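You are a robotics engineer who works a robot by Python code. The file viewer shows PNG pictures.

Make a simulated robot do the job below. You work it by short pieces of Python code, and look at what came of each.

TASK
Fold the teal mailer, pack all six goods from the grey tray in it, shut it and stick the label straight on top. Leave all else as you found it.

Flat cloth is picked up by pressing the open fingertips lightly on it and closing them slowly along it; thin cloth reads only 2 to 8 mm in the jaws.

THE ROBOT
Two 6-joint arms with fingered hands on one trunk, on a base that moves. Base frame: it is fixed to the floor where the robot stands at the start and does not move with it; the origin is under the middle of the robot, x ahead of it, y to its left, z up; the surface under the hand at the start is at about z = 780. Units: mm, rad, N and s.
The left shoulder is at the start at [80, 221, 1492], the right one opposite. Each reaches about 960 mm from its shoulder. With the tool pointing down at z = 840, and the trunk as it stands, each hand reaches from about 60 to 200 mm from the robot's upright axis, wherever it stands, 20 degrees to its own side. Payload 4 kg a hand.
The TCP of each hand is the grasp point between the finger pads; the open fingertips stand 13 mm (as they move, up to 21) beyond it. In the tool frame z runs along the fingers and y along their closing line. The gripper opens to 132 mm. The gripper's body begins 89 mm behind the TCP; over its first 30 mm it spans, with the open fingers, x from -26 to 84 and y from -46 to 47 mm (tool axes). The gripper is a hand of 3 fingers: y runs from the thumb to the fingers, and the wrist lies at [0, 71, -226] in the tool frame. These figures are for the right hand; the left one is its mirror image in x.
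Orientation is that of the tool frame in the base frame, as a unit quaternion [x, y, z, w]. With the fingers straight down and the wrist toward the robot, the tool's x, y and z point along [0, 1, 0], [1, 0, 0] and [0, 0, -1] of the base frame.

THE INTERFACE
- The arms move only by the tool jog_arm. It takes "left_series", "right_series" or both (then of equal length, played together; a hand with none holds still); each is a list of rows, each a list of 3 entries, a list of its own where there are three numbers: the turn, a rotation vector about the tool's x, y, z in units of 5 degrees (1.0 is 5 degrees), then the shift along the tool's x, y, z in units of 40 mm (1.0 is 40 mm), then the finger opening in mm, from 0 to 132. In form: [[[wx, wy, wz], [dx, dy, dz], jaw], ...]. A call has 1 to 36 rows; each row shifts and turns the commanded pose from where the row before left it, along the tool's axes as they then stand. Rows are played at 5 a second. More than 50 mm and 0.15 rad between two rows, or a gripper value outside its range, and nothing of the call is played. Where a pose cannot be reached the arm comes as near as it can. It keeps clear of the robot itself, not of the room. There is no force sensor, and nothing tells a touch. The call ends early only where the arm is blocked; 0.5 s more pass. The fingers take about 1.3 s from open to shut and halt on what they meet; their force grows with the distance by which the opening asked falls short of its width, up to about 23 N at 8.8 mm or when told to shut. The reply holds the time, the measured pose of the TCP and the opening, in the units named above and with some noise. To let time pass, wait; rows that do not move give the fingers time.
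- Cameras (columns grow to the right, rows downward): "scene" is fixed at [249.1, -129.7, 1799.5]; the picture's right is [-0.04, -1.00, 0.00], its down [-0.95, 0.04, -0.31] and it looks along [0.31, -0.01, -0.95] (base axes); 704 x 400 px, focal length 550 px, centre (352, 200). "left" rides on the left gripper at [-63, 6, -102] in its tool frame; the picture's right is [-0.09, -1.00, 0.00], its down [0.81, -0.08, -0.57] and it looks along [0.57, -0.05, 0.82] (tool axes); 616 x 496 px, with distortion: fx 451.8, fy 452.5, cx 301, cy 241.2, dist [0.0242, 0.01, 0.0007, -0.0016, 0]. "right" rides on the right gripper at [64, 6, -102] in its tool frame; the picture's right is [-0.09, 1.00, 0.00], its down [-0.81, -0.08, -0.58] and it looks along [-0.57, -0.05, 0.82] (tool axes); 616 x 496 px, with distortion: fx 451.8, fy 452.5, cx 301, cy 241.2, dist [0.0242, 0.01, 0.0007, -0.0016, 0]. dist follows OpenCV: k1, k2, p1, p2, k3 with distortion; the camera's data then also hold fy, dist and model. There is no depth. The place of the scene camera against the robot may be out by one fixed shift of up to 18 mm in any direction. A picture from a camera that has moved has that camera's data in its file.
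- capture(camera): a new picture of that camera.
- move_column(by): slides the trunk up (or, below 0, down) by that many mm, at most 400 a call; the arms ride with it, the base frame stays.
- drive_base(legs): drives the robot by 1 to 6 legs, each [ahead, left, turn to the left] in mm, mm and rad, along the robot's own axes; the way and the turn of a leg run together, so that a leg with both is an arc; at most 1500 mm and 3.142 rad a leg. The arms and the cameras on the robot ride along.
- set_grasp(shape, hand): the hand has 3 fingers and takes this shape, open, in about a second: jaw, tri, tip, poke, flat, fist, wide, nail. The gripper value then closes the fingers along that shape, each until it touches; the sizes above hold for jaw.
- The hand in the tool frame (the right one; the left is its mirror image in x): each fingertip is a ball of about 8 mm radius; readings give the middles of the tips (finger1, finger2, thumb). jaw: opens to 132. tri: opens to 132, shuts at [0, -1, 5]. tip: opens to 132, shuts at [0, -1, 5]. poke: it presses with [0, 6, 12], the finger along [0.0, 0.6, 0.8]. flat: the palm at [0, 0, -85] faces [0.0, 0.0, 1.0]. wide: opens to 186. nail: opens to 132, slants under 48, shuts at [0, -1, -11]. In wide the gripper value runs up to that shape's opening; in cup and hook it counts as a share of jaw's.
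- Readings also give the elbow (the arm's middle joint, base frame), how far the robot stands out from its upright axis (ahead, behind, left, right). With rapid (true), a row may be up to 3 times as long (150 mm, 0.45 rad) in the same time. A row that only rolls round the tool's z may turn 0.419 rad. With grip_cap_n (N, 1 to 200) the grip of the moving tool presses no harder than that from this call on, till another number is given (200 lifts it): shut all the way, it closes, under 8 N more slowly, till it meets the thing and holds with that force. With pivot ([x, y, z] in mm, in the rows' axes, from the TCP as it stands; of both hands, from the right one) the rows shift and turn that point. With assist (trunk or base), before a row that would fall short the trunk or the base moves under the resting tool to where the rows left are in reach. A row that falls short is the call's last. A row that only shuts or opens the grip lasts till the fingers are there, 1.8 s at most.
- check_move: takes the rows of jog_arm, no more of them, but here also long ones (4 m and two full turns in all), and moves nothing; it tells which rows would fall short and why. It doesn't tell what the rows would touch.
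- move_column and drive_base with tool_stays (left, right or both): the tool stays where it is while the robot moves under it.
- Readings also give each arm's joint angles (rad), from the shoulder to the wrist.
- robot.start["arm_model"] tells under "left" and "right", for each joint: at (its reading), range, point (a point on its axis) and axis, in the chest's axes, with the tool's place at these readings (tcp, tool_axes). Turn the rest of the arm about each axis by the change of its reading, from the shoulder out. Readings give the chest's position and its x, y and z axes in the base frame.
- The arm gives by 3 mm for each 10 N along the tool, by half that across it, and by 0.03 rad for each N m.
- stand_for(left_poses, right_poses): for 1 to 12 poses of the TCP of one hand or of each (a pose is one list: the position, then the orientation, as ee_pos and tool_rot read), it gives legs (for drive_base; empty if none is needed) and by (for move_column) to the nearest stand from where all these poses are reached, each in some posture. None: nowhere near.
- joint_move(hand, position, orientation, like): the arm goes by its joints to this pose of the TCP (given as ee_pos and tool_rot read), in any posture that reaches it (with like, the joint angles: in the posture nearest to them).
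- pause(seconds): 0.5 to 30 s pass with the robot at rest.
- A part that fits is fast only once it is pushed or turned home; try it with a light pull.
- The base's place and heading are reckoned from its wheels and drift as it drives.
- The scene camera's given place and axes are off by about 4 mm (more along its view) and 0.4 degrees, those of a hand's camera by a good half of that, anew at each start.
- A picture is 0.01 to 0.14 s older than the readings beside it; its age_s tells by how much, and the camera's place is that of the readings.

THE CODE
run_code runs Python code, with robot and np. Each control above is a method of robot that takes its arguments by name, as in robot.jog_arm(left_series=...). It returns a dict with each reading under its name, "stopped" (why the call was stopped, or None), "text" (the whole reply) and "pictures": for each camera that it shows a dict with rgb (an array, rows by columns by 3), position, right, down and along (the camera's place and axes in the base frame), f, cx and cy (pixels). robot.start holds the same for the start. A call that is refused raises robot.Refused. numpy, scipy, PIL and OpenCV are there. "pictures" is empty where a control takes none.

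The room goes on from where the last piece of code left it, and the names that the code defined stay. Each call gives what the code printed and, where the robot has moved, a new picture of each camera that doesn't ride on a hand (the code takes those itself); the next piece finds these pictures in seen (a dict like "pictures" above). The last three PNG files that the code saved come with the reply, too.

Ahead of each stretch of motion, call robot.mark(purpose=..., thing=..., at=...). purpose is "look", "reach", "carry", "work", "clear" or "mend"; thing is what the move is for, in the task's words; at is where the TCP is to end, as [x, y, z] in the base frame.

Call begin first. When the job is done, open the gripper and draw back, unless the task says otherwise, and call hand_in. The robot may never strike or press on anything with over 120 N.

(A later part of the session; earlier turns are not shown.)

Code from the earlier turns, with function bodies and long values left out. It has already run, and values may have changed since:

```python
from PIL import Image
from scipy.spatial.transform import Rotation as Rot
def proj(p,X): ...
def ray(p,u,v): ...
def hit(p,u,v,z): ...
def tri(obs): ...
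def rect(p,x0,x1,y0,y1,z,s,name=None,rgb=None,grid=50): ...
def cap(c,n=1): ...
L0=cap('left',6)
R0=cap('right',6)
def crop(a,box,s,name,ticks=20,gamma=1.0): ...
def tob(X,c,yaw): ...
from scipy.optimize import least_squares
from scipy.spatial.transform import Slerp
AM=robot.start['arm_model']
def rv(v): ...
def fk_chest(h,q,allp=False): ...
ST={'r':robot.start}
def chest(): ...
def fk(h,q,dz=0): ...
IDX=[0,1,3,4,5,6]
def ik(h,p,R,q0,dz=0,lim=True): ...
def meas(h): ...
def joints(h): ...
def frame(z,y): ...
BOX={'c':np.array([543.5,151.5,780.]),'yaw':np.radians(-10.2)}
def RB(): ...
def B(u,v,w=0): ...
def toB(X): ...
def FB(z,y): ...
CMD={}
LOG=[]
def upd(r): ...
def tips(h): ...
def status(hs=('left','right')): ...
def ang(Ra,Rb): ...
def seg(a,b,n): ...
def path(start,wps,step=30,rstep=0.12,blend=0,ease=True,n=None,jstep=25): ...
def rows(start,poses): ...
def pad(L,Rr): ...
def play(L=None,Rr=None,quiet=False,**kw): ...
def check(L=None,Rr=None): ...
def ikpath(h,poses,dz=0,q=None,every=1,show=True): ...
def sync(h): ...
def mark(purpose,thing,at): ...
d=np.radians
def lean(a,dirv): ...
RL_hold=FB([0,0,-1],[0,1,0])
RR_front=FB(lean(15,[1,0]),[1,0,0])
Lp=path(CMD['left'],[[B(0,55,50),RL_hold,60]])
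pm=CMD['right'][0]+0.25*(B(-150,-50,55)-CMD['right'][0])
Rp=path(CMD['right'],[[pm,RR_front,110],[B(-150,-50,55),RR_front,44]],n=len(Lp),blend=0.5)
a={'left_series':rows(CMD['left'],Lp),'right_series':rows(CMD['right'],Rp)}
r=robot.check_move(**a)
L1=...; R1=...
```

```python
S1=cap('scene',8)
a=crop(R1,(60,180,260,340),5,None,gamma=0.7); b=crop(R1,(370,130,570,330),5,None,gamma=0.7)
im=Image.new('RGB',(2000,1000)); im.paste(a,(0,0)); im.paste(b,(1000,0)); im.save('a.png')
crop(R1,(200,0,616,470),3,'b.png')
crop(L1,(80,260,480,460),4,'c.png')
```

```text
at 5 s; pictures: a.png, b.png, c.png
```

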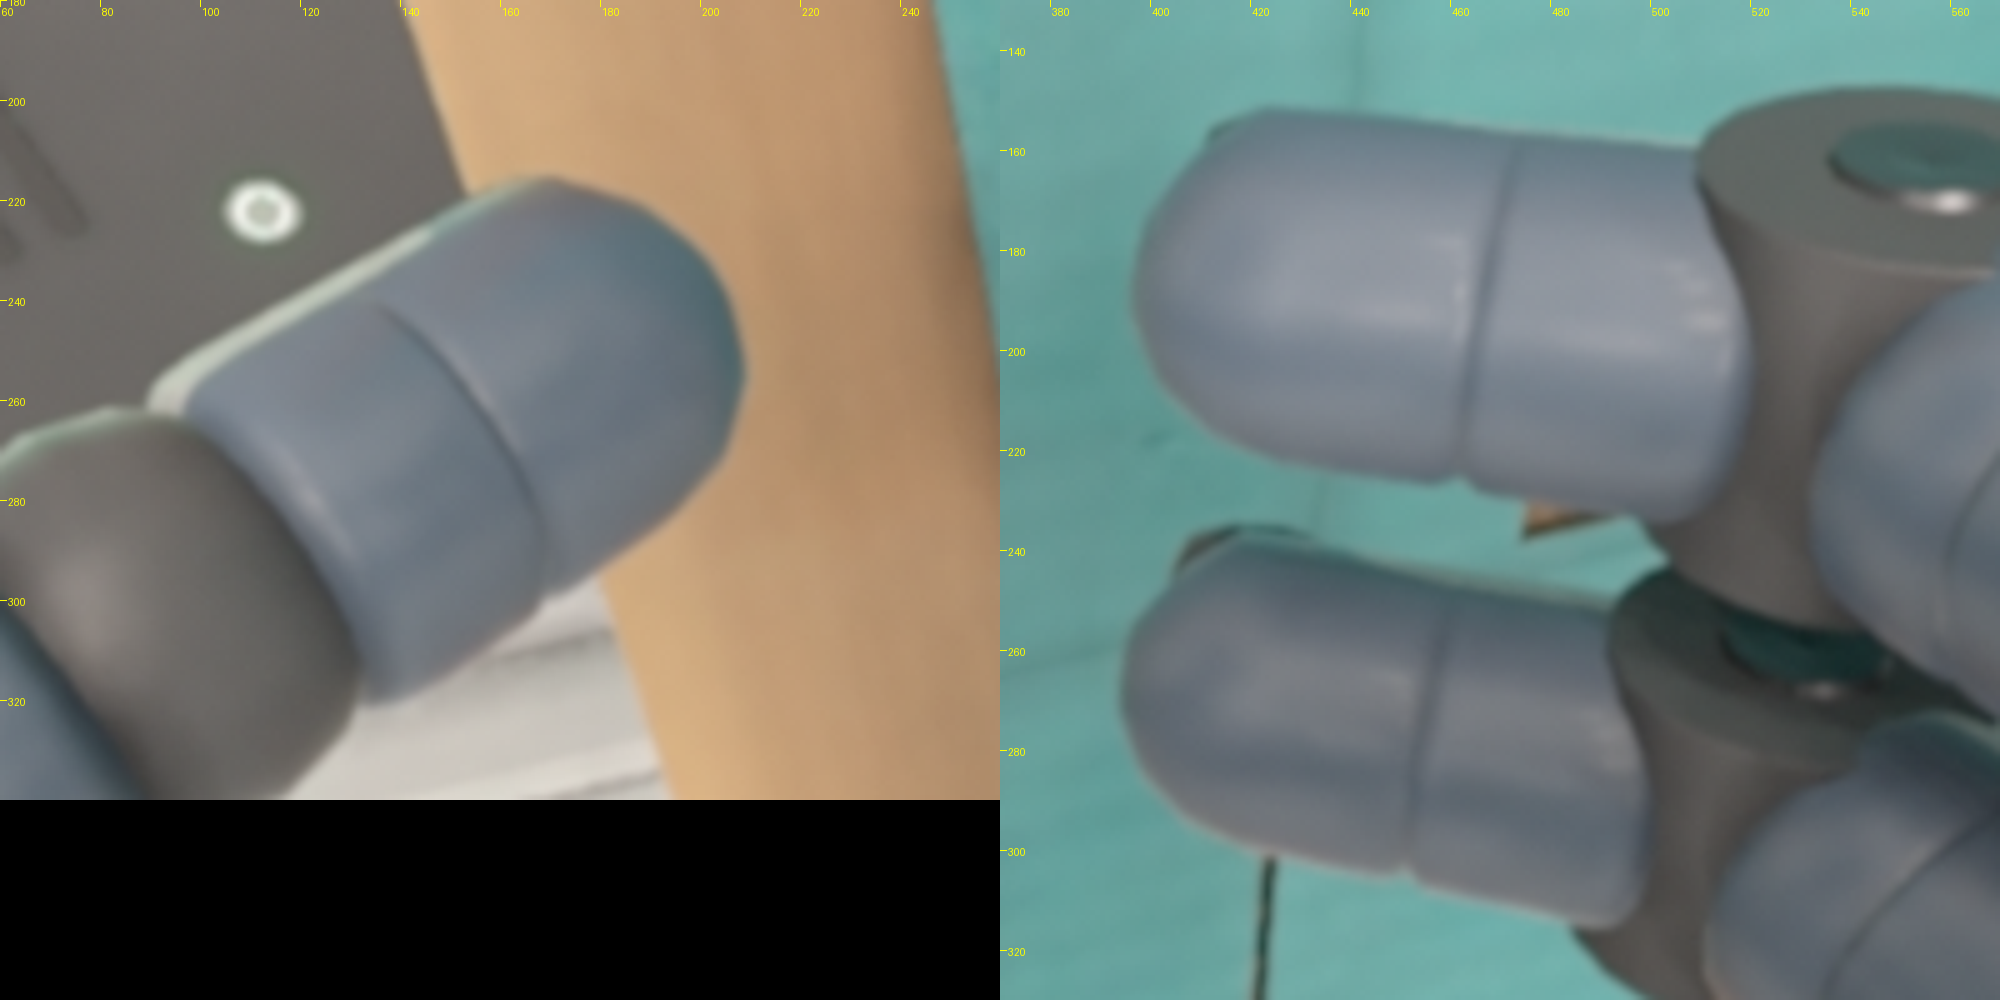

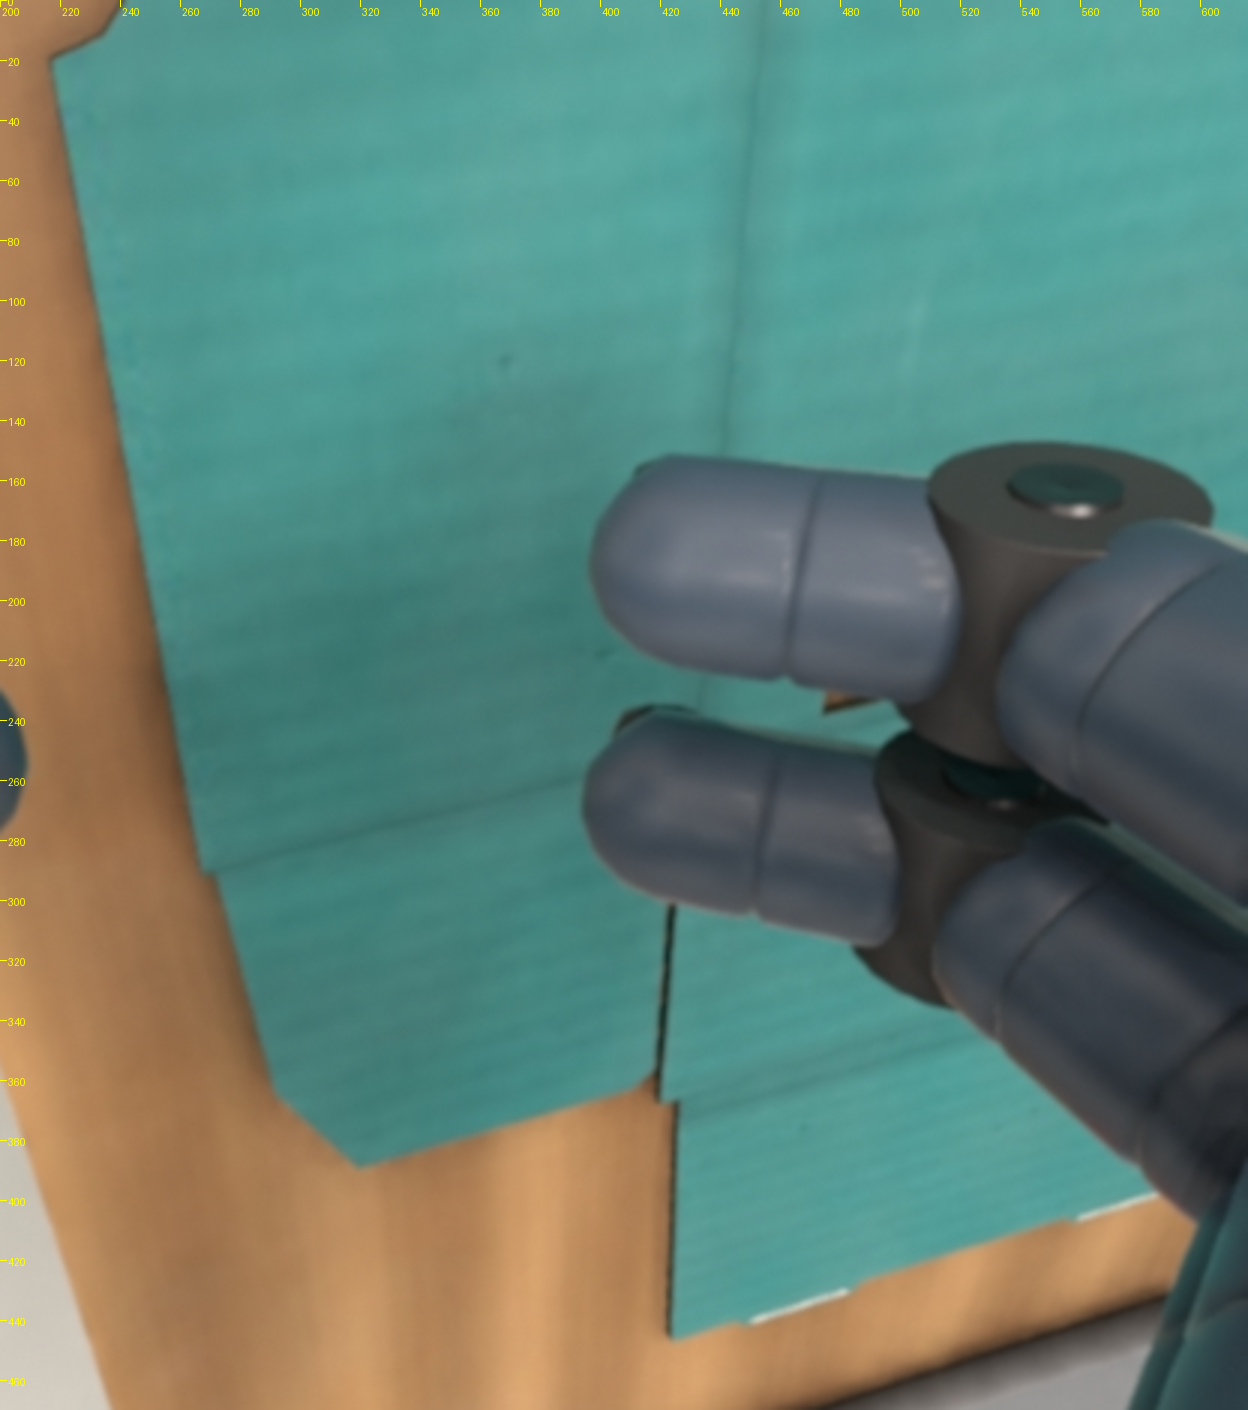

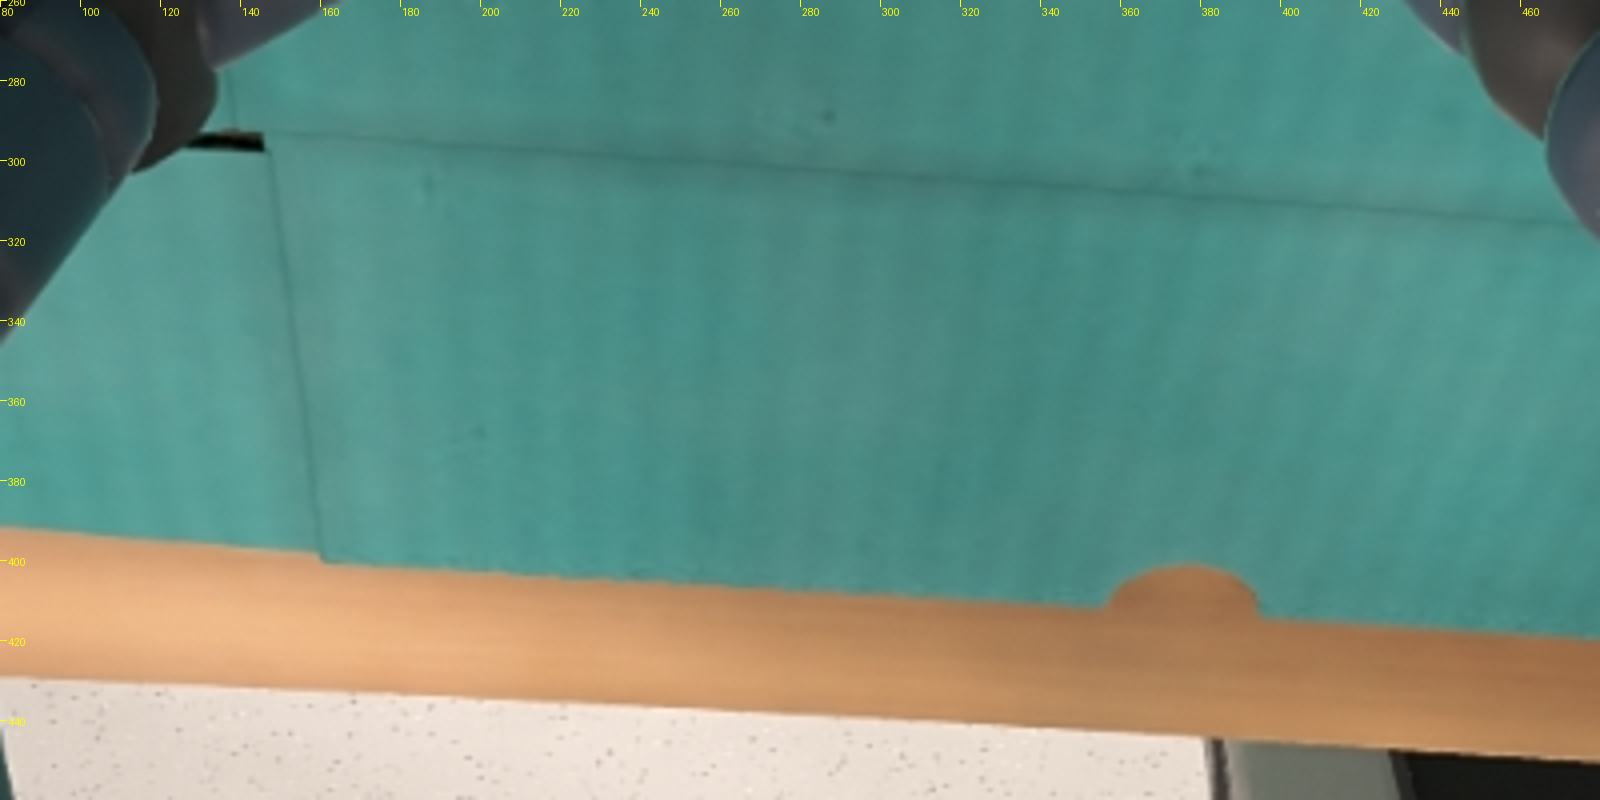

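```python
def T(name,obs):
    X,e=tri(obs); print(name,toB(X),e); return X
T('notch R corner',[(L1,80+1259/4,260+618/4),(R1,200+50/3,58/3)])
T('slit LF end',[(L1,80+264/4,260+152/4),(L0,160+1402/4,140+381/4)])
T('slot LB corner a',[(L1,114.3,41.5),(L0,160+626/4,140+177/4)])
T('slot LB corner b',[(L1,129.7,42.7),(L0,160+636/4,140+144/4)])
T('tab RF white front end',[(R1,200+750/3,1322/3),(R0,330/4,1057/4)])
T('tab RF white back end',[(R1,200+849/3,1291/3),(R0,517/4,1070/4)])
T('tab RB white front end',[(R1,200+1077/3,1219/3),(R0,955/4,1097/4)])
for nm,p,uv in [('fR',R1,(200+202/3,872/3)),('eRF2',R1,(200+277/3,1097/3)),('eRF1',R1,(200+360/3,1168/3)),('wRF',R1,(200+661/3,1103/3)),('iRF',R1,(200+672/3,1340/3)),('slitRF',R1,(200+824/3,712/3)),('crease',R1,(200+745/3,200/3)),('notchR',R1,(200+50/3,58/3)),
   ('fL',L1,(80+323/4,260+562/4)),('notchL',L1,(80+1106/4,260+608/4)),('notchR',L1,(80+1259/4,260+618/4)),('crease',L1,(80+1000/4,260+182/4)),('slitLF',L1,(80+264/4,260+152/4)),('table edge',L1,(80+800/4,260+716/4)),('table edge',R1,(180,300))]:
    print(nm,toB(hit(p,*uv,780)),toB(hit(p,*uv,785)))
rect(S1,300,1050,-650,500,782,1.4,'a.png')
```

```text
notch R corner [-156.91  -10.67    1.62] [array([-3. , -0.2]), array([2.3, 5.6])]
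slit LF end [-80.06 115.61   2.69] [array([ 0.8, -0.7]), array([0.2, 0.8])]
slot LB corner a [ 25.85 114.55   1.19] [array([ 0.5, -1.3]), array([0.6, 0.6])]
slot LB corner b [ 25.99 109.88   1.28] [array([ 0.5, -1.3]), array([0.6, 0.6])]
tab RF white front end [ -54.67 -282.75    4.7 ] [array([-0.1,  1.1]), array([ 0.8, -1.1])]
tab RF white back end [ -29.93 -282.96    4.65] [array([-0.1,  1.1]), array([ 0.8, -1.1])]
tab RB white front end [  29.59 -283.4     4.02] [array([-0.1,  0.7]), array([ 0.5, -0.8])]
fR [-157.1  -119.05    0.  ] [-157.5 -114.8    5. ]
eRF2 [-151.42 -171.81    0.  ] [-152.   -165.84    5.  ]
eRF1 [-138.44 -196.65    0.  ] [-139.45 -189.88    5.  ]
wRF [ -78.28 -203.1     0.  ] [ -81.24 -196.12    5.  ]
iRF [ -70.89 -287.7     0.  ] [ -74.08 -277.97    5.  ]
slitRF [ -54.97 -117.88    0.  ] [ -58.68 -113.66    5.  ]
crease [-76.97 -35.81   0.  ] [-79.97 -34.25   5.  ]
notchR [-157.15   -9.31    0.  ] [-157.55   -8.61    5.  ]
fL [-157.95  116.6     0.  ] [-150.75  114.74    5.  ]
notchL [-159.02    8.66    0.  ] [-151.78   10.34    5.  ]
notchR [-159.27  -13.11    0.  ] [-152.02  -10.72    5.  ]
crease [-80.21  33.73   0.  ] [-75.56  34.59   5.  ]
slitLF [-83.02 116.99   0.  ] [-78.28 115.12   5.  ]
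table edge [-189.19   49.58    0.  ] [-180.97   49.92    5.  ]
table edge [-194.02 -112.37    0.  ] [-193.22 -108.34    5.  ]
at 5 s; pictures: a.png
```

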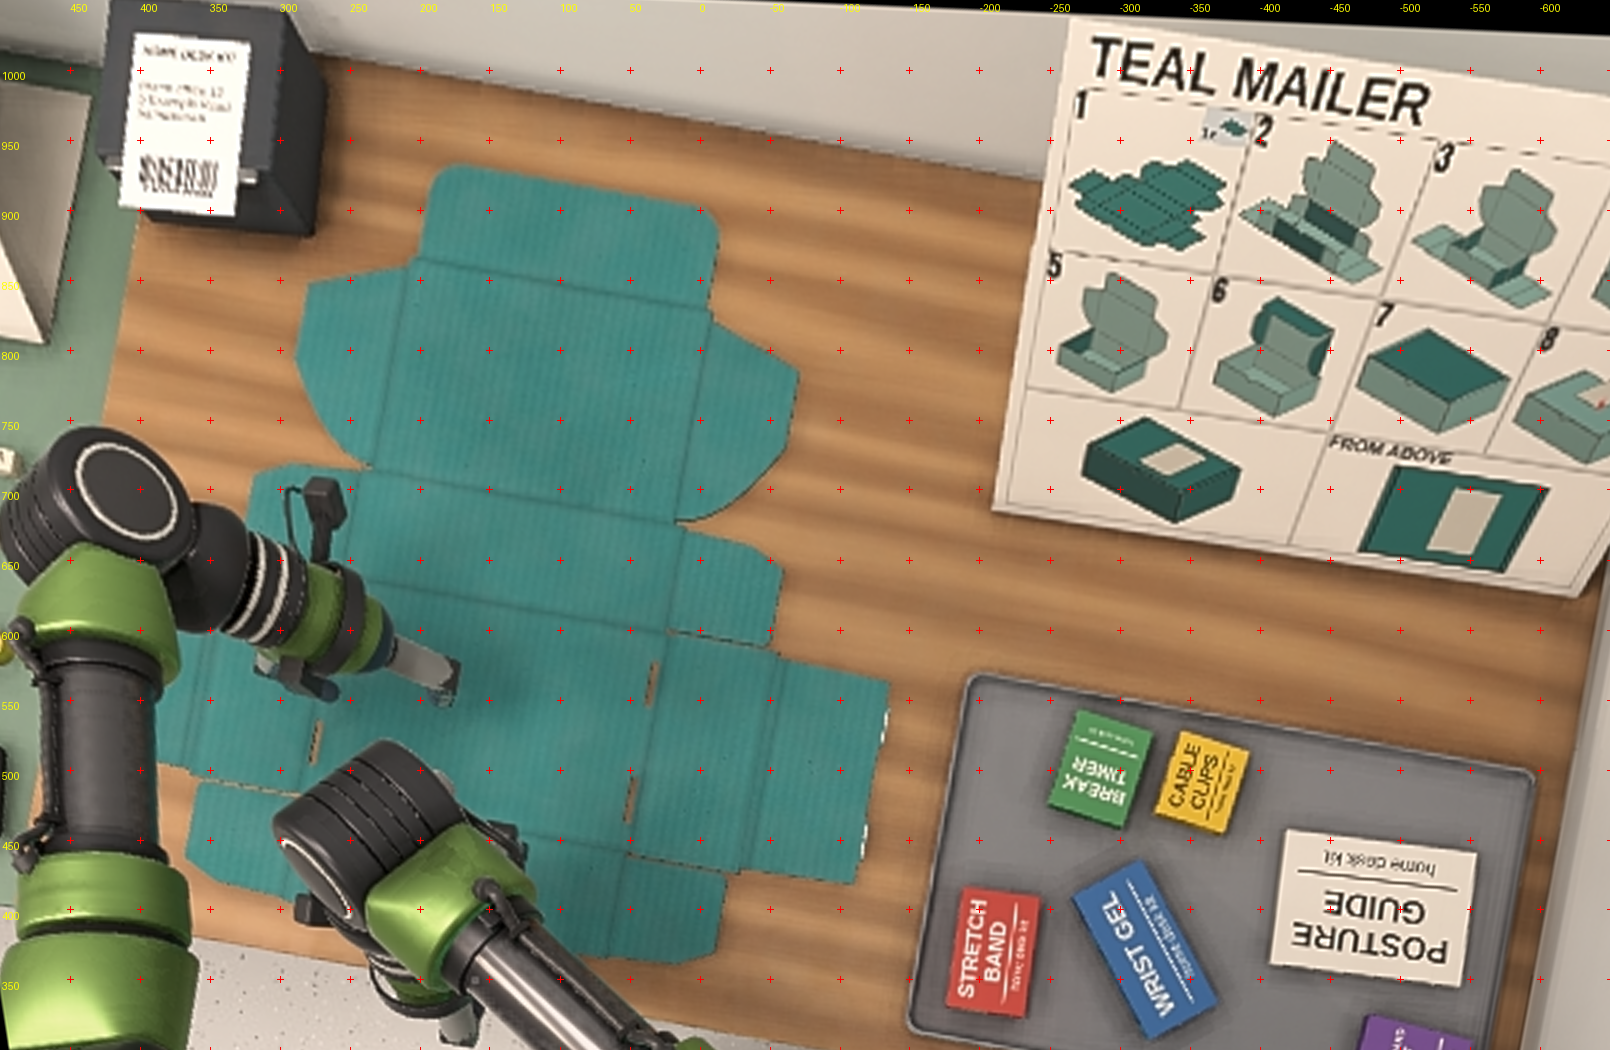

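```python
def toolcam(p,h):
    pp,R=meas(h); q=dict(p); q['position']=R.T@(p['position']-pp)
    for k in ['right','down','along']: q[k]=R.T@p[k]
    return q
tc=toolcam(R1,'right'); print(tc['position'],tc['along'])
def hitx(p,u,v,x):
    dd=ray(p,u,v); return p['position']+dd*(x-p['position'][0])/dd[0]
print('tips proj',proj(tc,np.array(ST['r']['right_fingertips'])))
print('thumb tip',hitx(tc,172,253,0),'thumb dip',hitx(tc,88,305,0),'groove',hitx(tc,145,270,0))
print('f1 tip',hitx(tc,432,188,12),'f1 groove',hitx(tc,468,191,12),'f1 end',hitx(tc,505,196,12),'dip side',hitx(tc,553,166,22))
print('f2 tip',hitx(tc,425,268,-11.6),'f2 groove',hitx(tc,455,274,-11.6))
for x in (-5,-7,-9,-11.6): print('nail f2',x,hitx(tc,407,239,x),hitx(tc,404.5,245,x),hitx(tc,420,235,x),hitx(tc,432,237,x))
for x in (18,16,14): print('nail f1',x,hitx(tc,412,156,x))
tl=toolcam(L1,'left'); print(proj(tl,np.array(ST['r']['left_fingertips'])))
print('jaw: thumb tip',hitx(tl,436,217,0),'dip',hitx(tl,487,268,0)); print('f',hitx(tl,157,155,-12),hitx(tl,115,168,-12))
```

```text
[  63.54    7.1  -100.51] [-0.57 -0.05  0.82]
tips proj [[423.31 190.23]
 [419.76 272.01]
 [171.1  255.08]]
thumb tip [  0.   -30.86 -10.42] thumb dip [ -0.   -45.25 -27.49] groove [  0.   -35.88 -16.52]
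f1 tip [12.   32.1  -9.81] f1 groove [ 12.    39.3  -12.45] f1 end [ 12.    46.03 -15.82] dip side [ 22.    50.52 -22.95]
f2 tip [-11.6   32.15  -9.25] f2 groove [-11.6   38.86 -12.43]
nail f2 -5 [-5.   28.09 -5.11] [-5.   26.98 -7.61] [-5.   31.68 -3.78] [-5.   34.44 -5.06]
nail f2 -7 [-7.   28.7  -2.33] [-7.   27.56 -4.9 ] [-7.   32.39 -0.95] [-7.   35.24 -2.28]
nail f2 -9 [-9.   29.31  0.46] [-9.   28.14 -2.19] [-9.   33.11  1.87] [-9.   36.03  0.51]
nail f2 -11.6 [-11.6   30.11   4.08] [-11.6   28.9    1.33] [-11.6   34.04   5.54] [-11.6   37.07   4.13]
nail f1 18 [18.   28.29 -5.  ]
nail f1 16 [16.   29.22 -0.8 ]
nail f1 14 [14.   30.15  3.39]
[[155.47 153.7 ]
 [164.77 233.06]
 [435.81 219.98]]
jaw: thumb tip [  0.   -39.45   5.22] dip [  0.   -46.5  -16.85]
f [-12.    36.71   4.55] [-12.    44.21  -4.39]
at 5 s; pictures: none, as the robot has not moved
```

```python
TH_nail=np.array([0,-30.7,-11.5]); FI_nail=np.array([0,30.3,-10.6])
def at(X,R,tip,j,*st): return [np.asarray(X)-R@tip,R,j,*st]
Lp=path(CMD['left'],[[B(2,55,20),RL_hold,60,15],[B(2,55,11),RL_hold,60,4]])
Rp=path(CMD['right'],[at(B(-170,-50,16),RR_front,TH_nail,44,15),at(B(-169,-50,8),RR_front,TH_nail,44,4)],n=len(Lp))
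check(Lp,Rp)
mark('reach','teal mailer: hold the base, nail to the front wall',Rp[-1][0])
play(Lp,Rp)
def look(*cs,n=2,s=2,gamma=1.0):
    out=[]
    for c,nm in zip(cs,'abc'):
        p=cap(c,n); out.append(p)
        crop(p,(0,0,p['rgb'].shape[1],p['rgb'].shape[0]),s,nm+'.png',50,gamma)
    return out if len(out)>1 else out[0]
L2,R2=look('left','right')
```

```text
6 rows: every row is in reach
left fingertips at the last pose, as now bent (base frame): [[571.0, 240.0, 786.0], [547.0, 244.0, 786.0], [546.0, 167.0, 787.0]]
right fingertips at the last pose, as now bent (base frame): [[428.0, 133.0, 804.0], [424.0, 110.0, 804.0], [368.0, 132.0, 789.0]]
left B [-0.21 54.83 17.3 ] err(B) [-2.21 -0.17  6.3 ] rot err [ 0.11  0.01 -0.01] w 58.7 jaw q [ 0.11  0.37  0.    0.92  0.66 -1.53  1.17]
   tipsB [[11.9, 92.0, 12.4], [-12.3, 93.3, 12.3], [-0.0, 16.6, 13.0]]
right B [-138.39  -51.93    6.9 ] err(B) [-2.02 -1.93  2.06] rot err [ 0.2   0.17 -0.16] w 44.5 nail q [-0.81  0.33  0.    0.98  0.36 -1.56  0.94]
   tipsB [[-112.0, -40.1, 24.8], [-111.7, -63.7, 25.0], [-171.1, -51.5, 10.4]]
t 6.8 stopped None chest z 1492.6
at 7 s; pictures: scene, a.png, b.png
```

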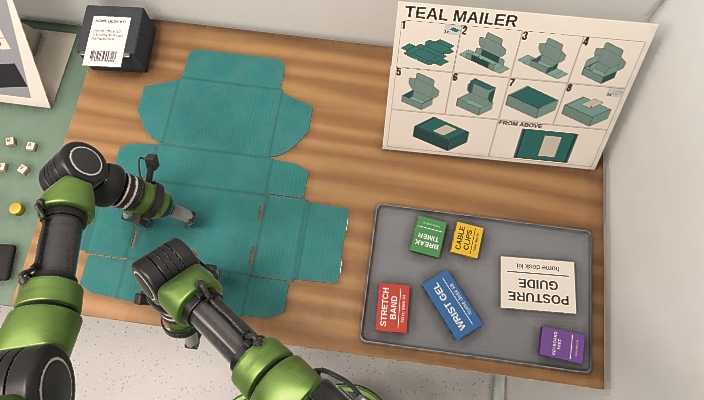

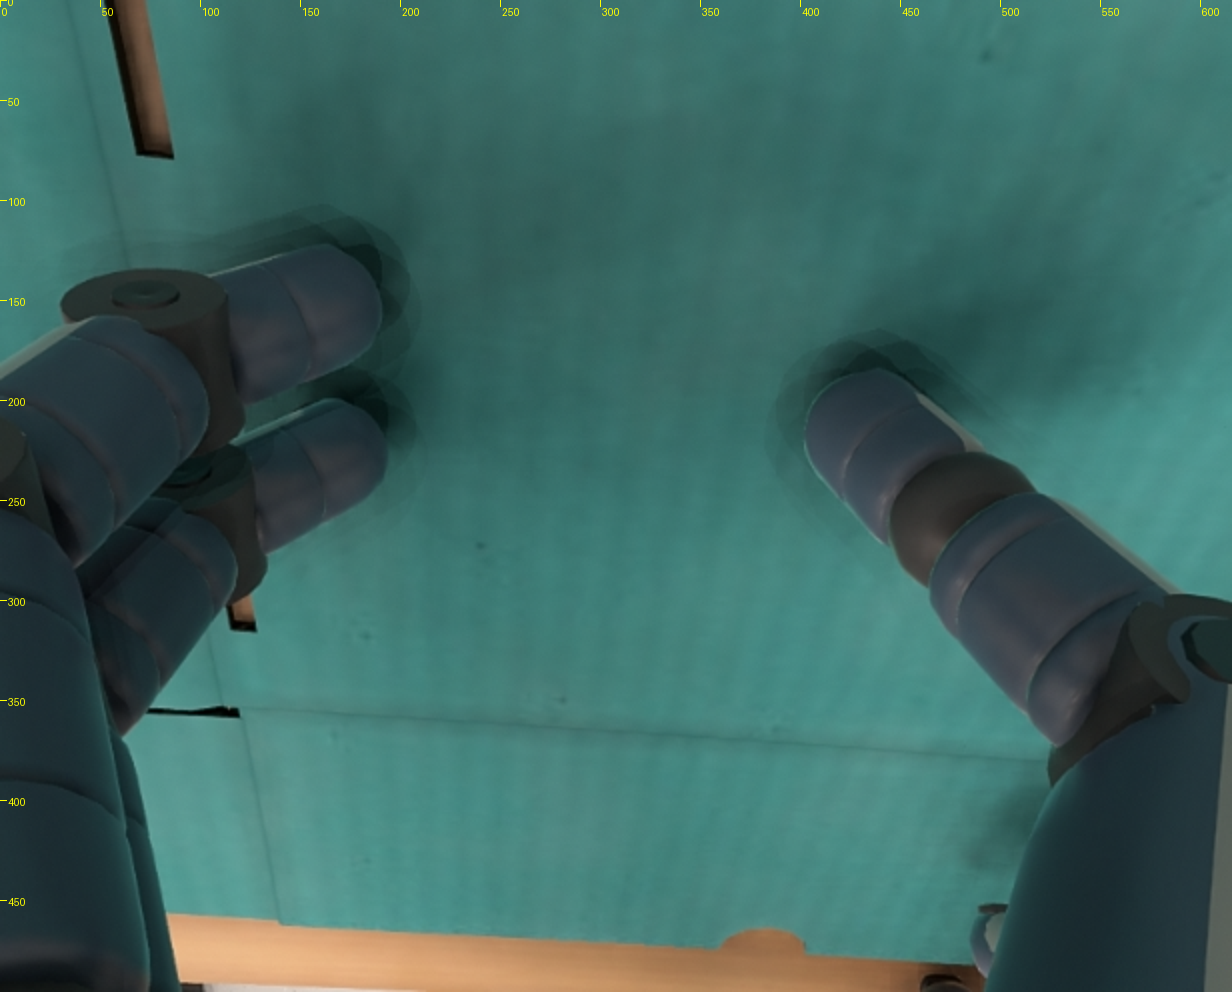

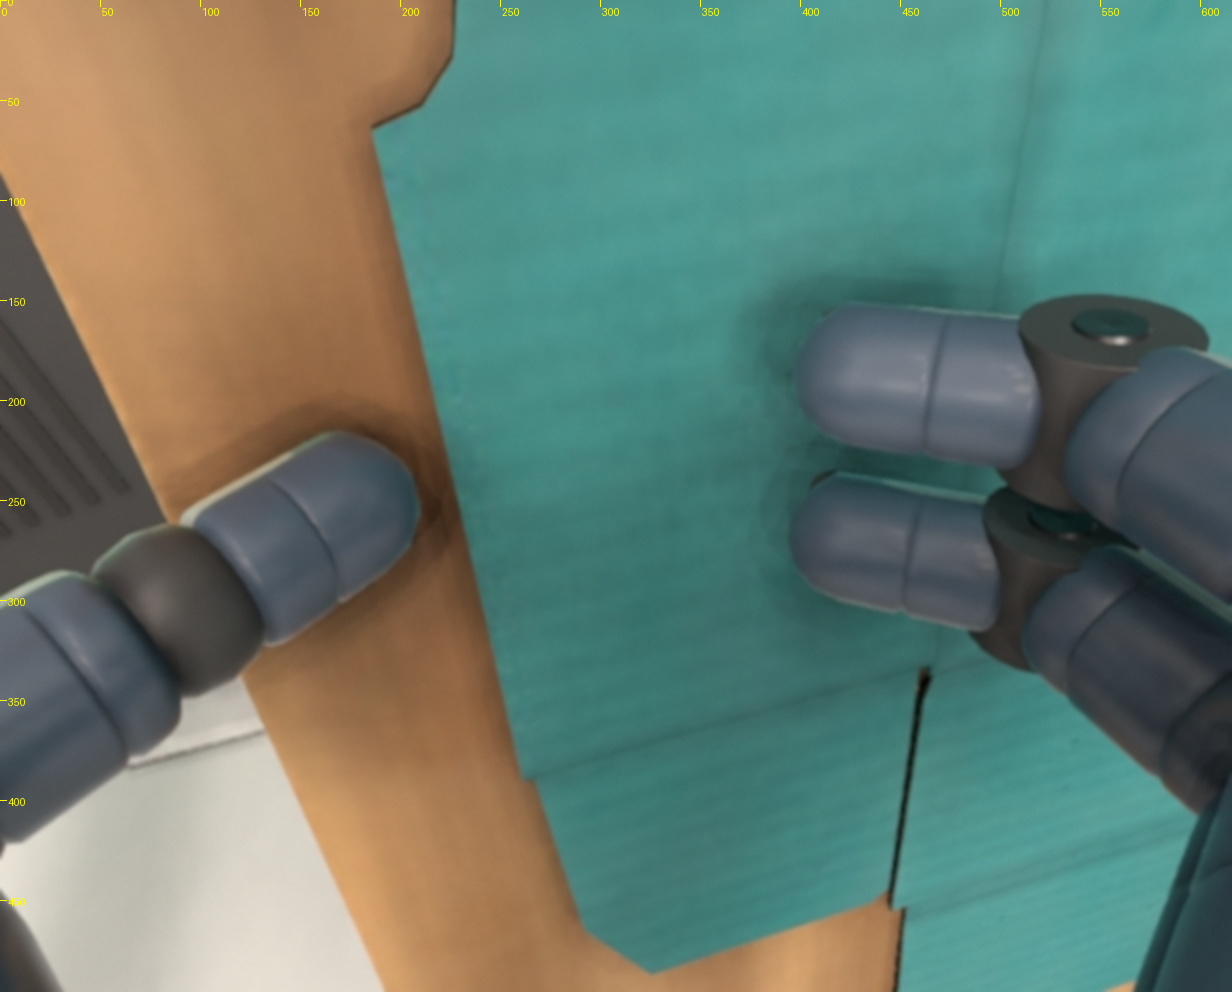

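```python
def rel(h,du,dv,dw,j=None,*st):
    c=CMD[h]; return [c[0]+RB()@np.array([du,dv,dw],float),c[1],c[2] if j is None else j,*st]
Rp=path(CMD['right'],[rel('right',4,0,0.8),rel('right',15,0,0.8)],step=3.5)
mark('work','teal mailer: nail under the front wall',Rp[-1][0])
play(None,Rp); status(['left'])
L3,R3=look('left','right')
crop(L3,(416,396,616,496),6,'a.png',gamma=0.7)
```

```text
right B [-123.92  -51.05    7.3 ] err(B) [-2.55 -1.05  1.66] rot err [ 0.02  0.48 -0.19] w 45.4 nail q [-0.78  0.35  0.    0.95  0.36 -1.56  0.91]
   tipsB [[-97.5, -39.1, 25.0], [-97.1, -62.7, 25.3], [-158.9, -50.7, 10.0]]
t 8.6 stopped None chest z 1492.4
left B [-0.1  55.36 18.2 ] err(B) [-2.1   0.36  7.2 ] rot err [ 0.24 -0.09 -0.13] w 59.8 jaw q [ 0.11  0.37  0.    0.92  0.66 -1.52  1.17]
   tipsB [[11.8, 93.6, 13.6], [-12.1, 93.9, 13.2], [0.3, 16.3, 13.6]]
t 8.6 stopped None chest z 1492.4
at 9 s; pictures: scene, b.png, a.png
```

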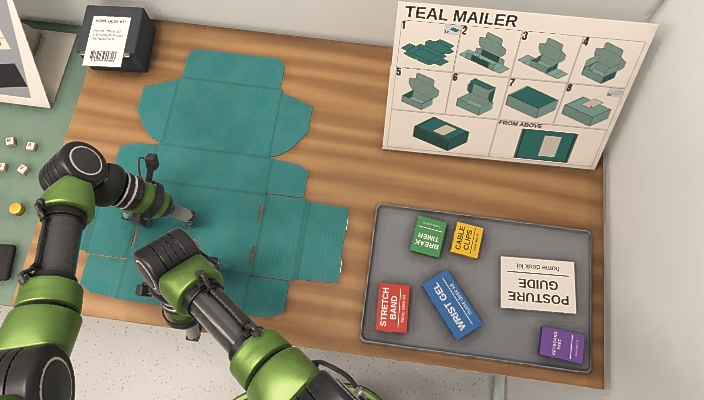

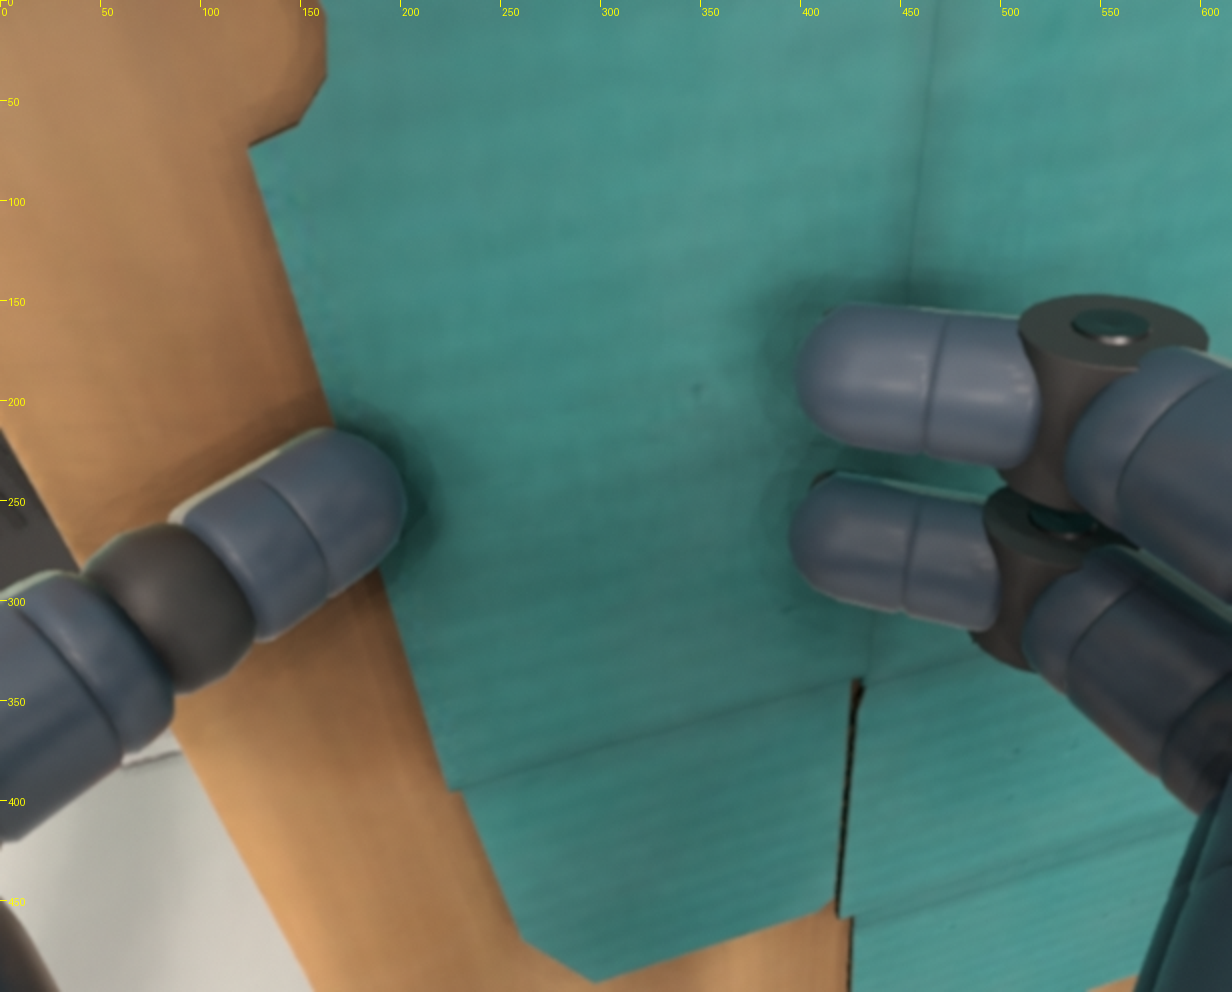

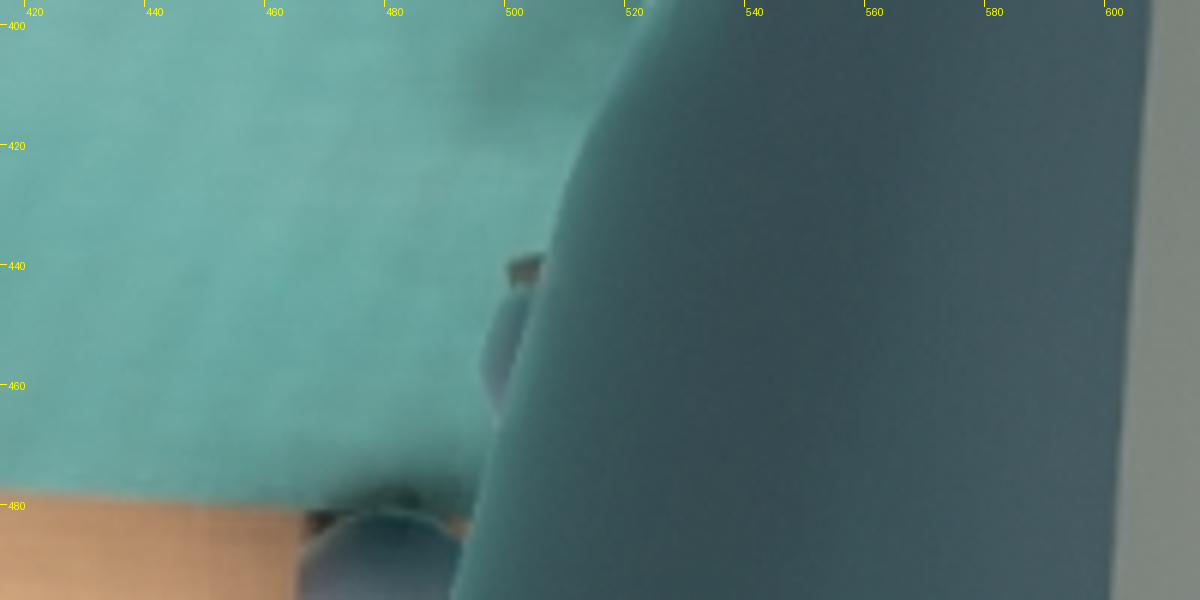

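```python
def edge_v(p,u,v0,v1,w=3):
    a=p['rgb'][v0:v1,u-w:u+w+1].mean(1); t=a[:,0]-a[:,1]
    t=(t-t[:3].mean())/(t[-3:].mean()-t[:3].mean()); return v1-t.sum()
for u in (150,250,330,430,455):
    print(u,[round(edge_v(p,u,int(455+(u-100)*.06)-9,int(455+(u-100)*.06)+12),2) for p in (L2,L3)])
print(L2['position'],L3['position'])
a=crop(L2,(40,280,340,496),3,None); b=crop(L3,(40,280,340,496),3,None)
im=Image.new('RGB',(900,1296)); im.paste(a,(0,0)); im.paste(b,(0,648)); im.save('a.png')
for p,pts in ((R2,[(186,63),(261.5,389.5),(460,340)]),(R3,[(123.5,73.5),(224.5,396),(426,344)])):
    print([toB(hit(p,*q,782.5)) for q in pts])
```

```text
150 [np.float32(463.45), np.float32(462.94)]
250 [np.float32(468.29), np.float32(467.78)]
330 [np.float32(472.97), np.float32(472.34)]
430 [np.float32(478.65), np.float32(478.2)]
455 [np.float32(480.33), np.float32(479.68)]
[616.  198.5 900.3] [617.2 198.5 900.2]
[array([-157.2 ,   -9.65,    2.5 ]), array([-157.18, -119.95,    2.5 ]), array([ -79.71, -123.62,    2.5 ])]
[array([-157.88,   -9.86,    2.5 ]), array([-157.94, -119.29,    2.5 ]), array([ -81.38, -121.59,    2.5 ])]
at 9 s; pictures: a.png
```

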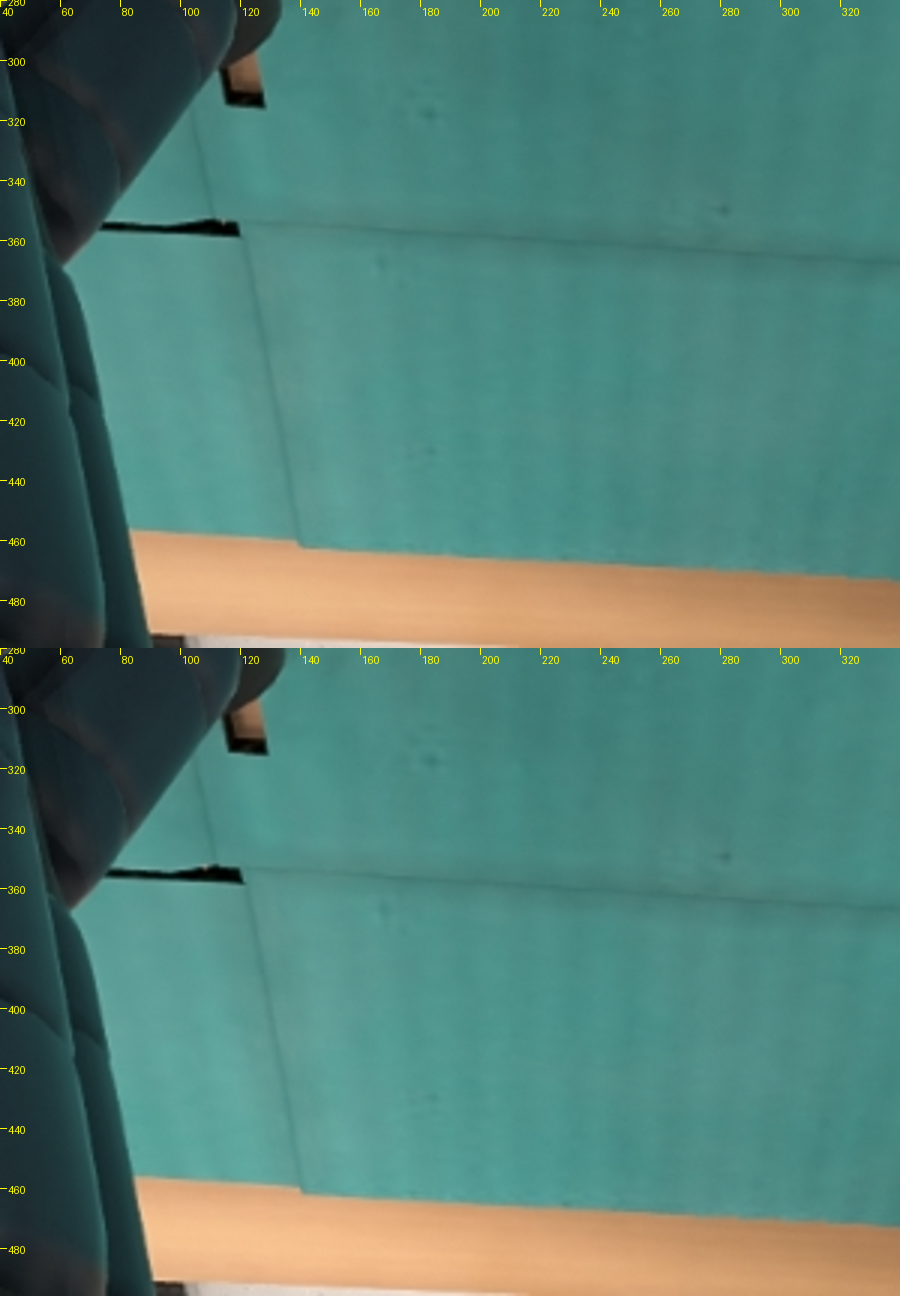

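```python
c0=[CMD['right'][0].copy(),CMD['right'][1].copy(),44]
def fw(th,pre=1.0,r=76.5):
    t=d(th); return [c0[0]+RB()@np.array([r-(r-pre)*np.cos(t),0,(r-pre)*np.sin(t)+1.0]),c0[1],44]
Rp=[fw(t) for t in (1.5,4,8,12,16,20)]
mark('work','teal mailer: fold the front wall up',Rp[-1][0])
play(None,Rp)
L4,R4=look('left','right')
```

```text
right B [-116.5   -49.92   34.  ] err(B) [-0.68  0.08  1.54] rot err [ 0.14  0.08 -0.26] w 44.0 nail q [-0.77  0.33  0.    1.06  0.35 -1.65  0.94]
   tipsB [[-90.2, -38.1, 51.9], [-89.8, -61.7, 52.2], [-149.3, -50.2, 37.6]]
t 10.5 stopped None chest z 1492.2
at 10 s; pictures: scene, a.png, b.png
```

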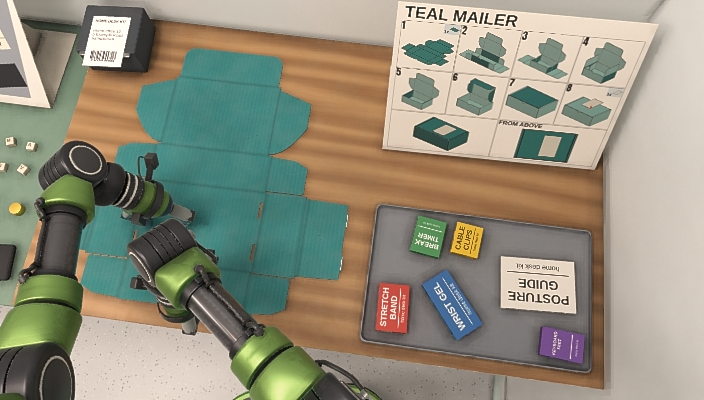

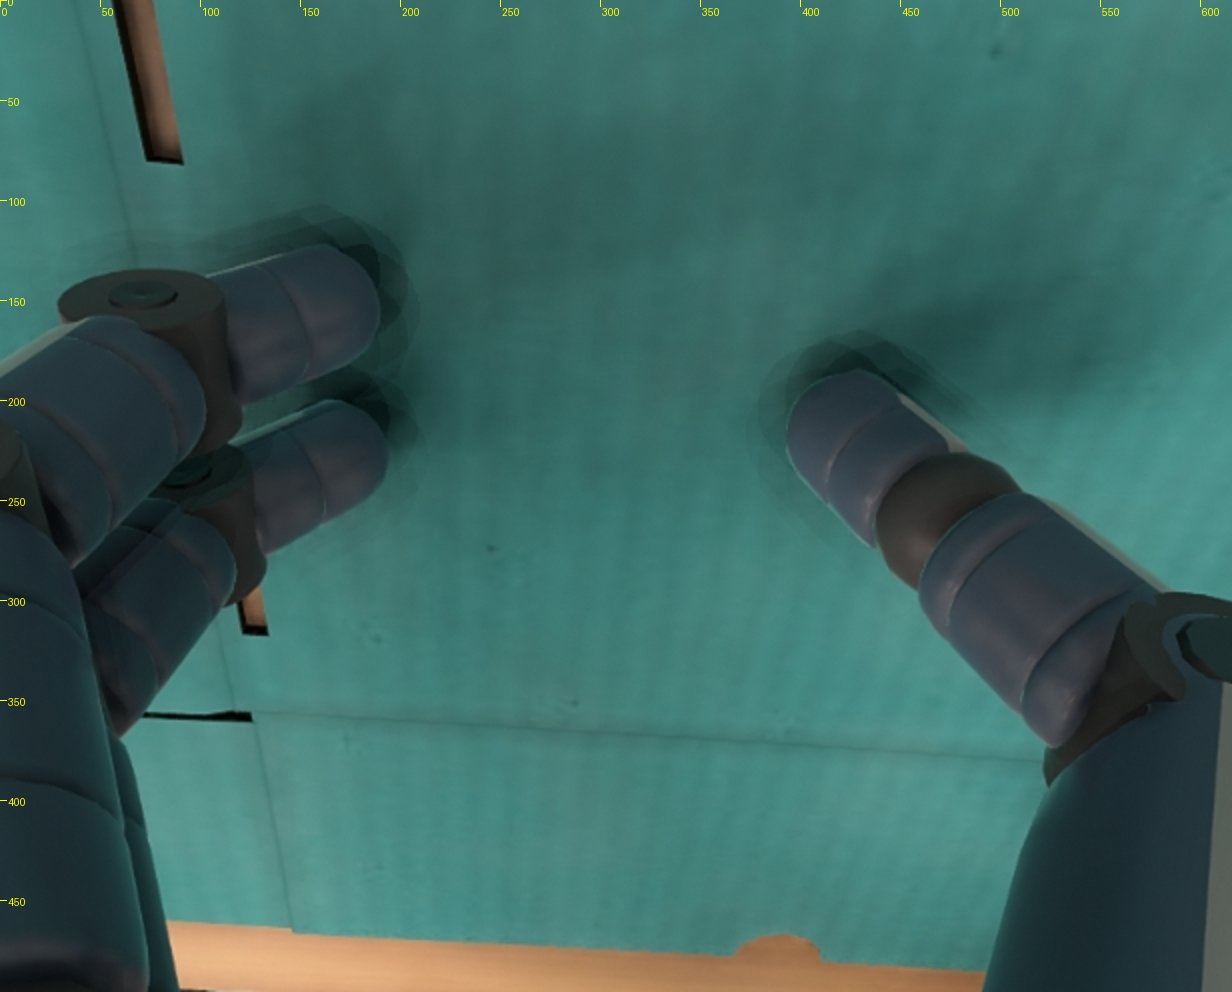

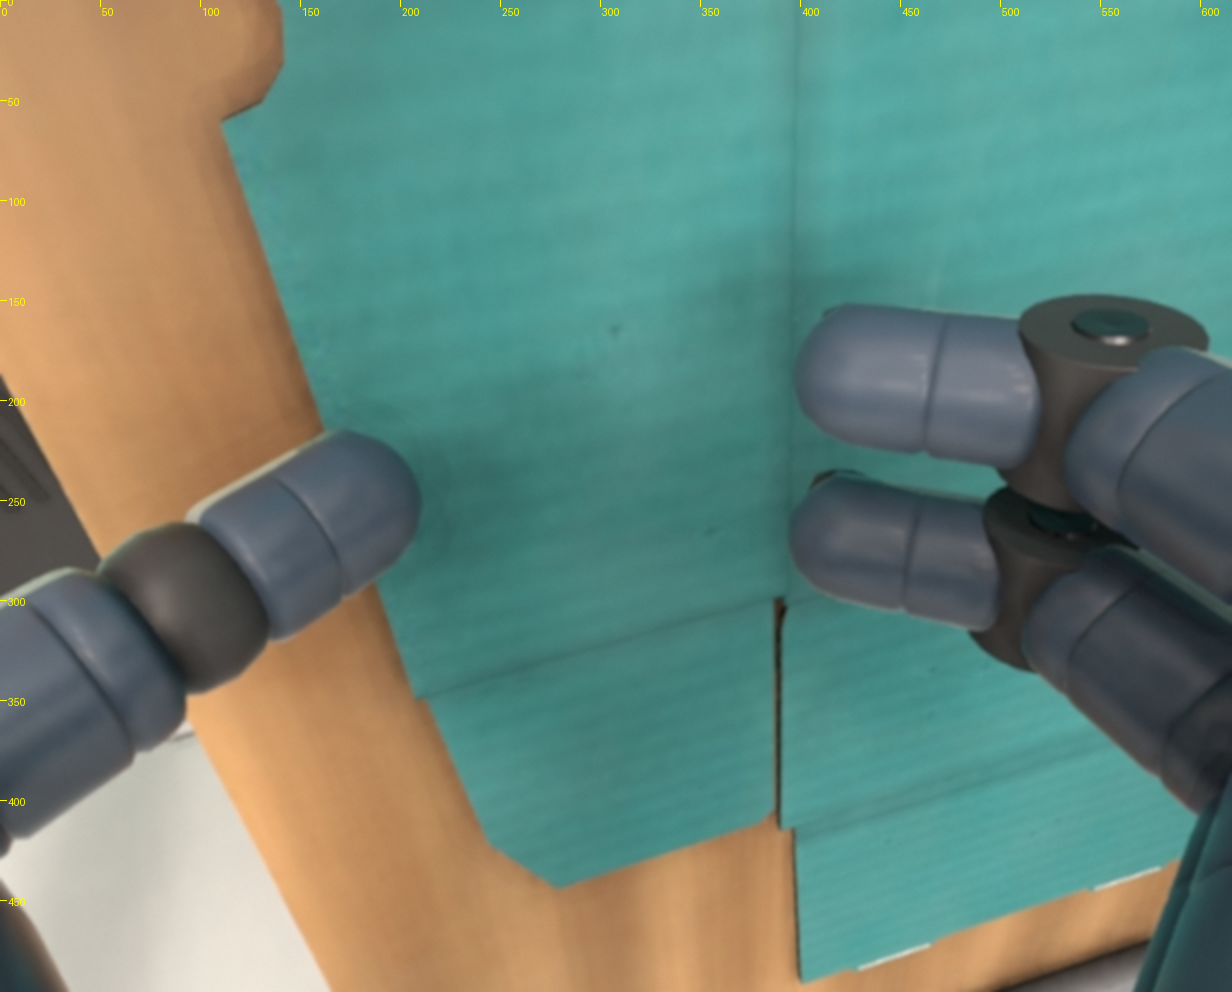

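```python
for w in (2.5,6,10):
    print(w,[toB(hit(R4,*q,780+w)) for q in [(110.5,60),(207.5,350),(388,299),(394,150),(279,444),(400,491.5)]])
    print(w,[toB(hit(L4,*q,780+w)) for q in [(146,467),(367,479),(411,481),(126,361),(400,373)]])
T('notchR',[(L4,411,481),(R4,110.5,60)])
for w in (2.5,):
    print(w,[toB(hit(L3,*q,780+w)) for q in [(140,462),(360,474.5),(404,476.5),(120,358.5),(400,373)]])
a=crop(L4,(40,280,540,496),3,None); b=crop(L3,(40,280,540,496),3,None)
im=Image.new('RGB',(1500,1296)); im.paste(b,(0,0)); im.paste(a,(0,648)); im.save('a.png')
status()
```

```text
2.5 [array([-154.5 ,  -10.27,    2.5 ]), array([-153.49, -119.57,    2.5 ]), array([ -77.01, -117.97,    2.5 ]), array([-75.81, -51.04,   2.5 ]), array([-134.1 , -195.52,    2.5 ]), array([ -66.92, -283.34,    2.5 ])]
2.5 [array([-155.48,  117.  ,    2.5 ]), array([-155.79,    9.28,    2.5 ]), array([-155.11,  -12.63,    2.5 ]), array([-79.44, 117.41,   2.5 ]), array([-75.94,  10.14,   2.5 ])]
6 [array([-154.03,   -9.63,    6.  ]), array([-153.04, -115.99,    6.  ]), array([ -78.62, -114.43,    6.  ]), array([-77.45, -49.3 ,   6.  ]), array([-134.17, -189.9 ,    6.  ]), array([ -68.8 , -275.36,    6.  ])]
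6 [array([-148.91,  115.36,    6.  ]), array([-149.21,   10.84,    6.  ]), array([-148.55,  -10.42,    6.  ]), array([-75.13, 115.76,   6.  ]), array([-71.74,  11.68,   6.  ])]
10 [array([-153.49,   -8.88,   10.  ]), array([-152.53, -111.89,   10.  ]), array([ -80.45, -110.39,   10.  ]), array([-79.32, -47.31,  10.  ]), array([-134.26, -183.47,   10.  ]), array([ -70.94, -266.25,   10.  ])]
10 [array([-141.4 ,  113.49,   10.  ]), array([-141.69,   12.63,   10.  ]), array([-141.06,   -7.88,   10.  ]), array([-70.2 , 113.87,  10.  ]), array([-66.93,  13.44,  10.  ])]
notchR [-154.2   -11.23    2.97] [array([-2.2, -0.2]), array([2.4, 4.1])]
2.5 [array([-151.67,  115.78,    2.5 ]), array([-153.07,   10.01,    2.5 ]), array([-152.54,  -11.73,    2.5 ]), array([-78.95, 116.06,   2.5 ]), array([-77.07,   6.85,   2.5 ])]
left B [ 2.21 56.59 17.  ] err(B) [0.21 1.59 6.  ] rot err [ 0.48 -0.19 -0.01] w 57.2 jaw q [ 0.11  0.37  0.    0.92  0.66 -1.52  1.17]
   tipsB [[14.0, 94.9, 12.6], [-9.7, 93.5, 11.7], [2.1, 20.1, 14.0]]
right B [-116.5   -49.92   34.  ] err(B) [-0.68  0.08  1.54] rot err [ 0.14  0.08 -0.26] w 44.0 nail q [-0.77  0.33  0.    1.06  0.35 -1.65  0.94]
   tipsB [[-90.2, -38.1, 51.9], [-89.8, -61.7, 52.2], [-149.3, -50.2, 37.6]]
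t 10.5 stopped None chest z 1492.2
at 10 s; pictures: a.png
```

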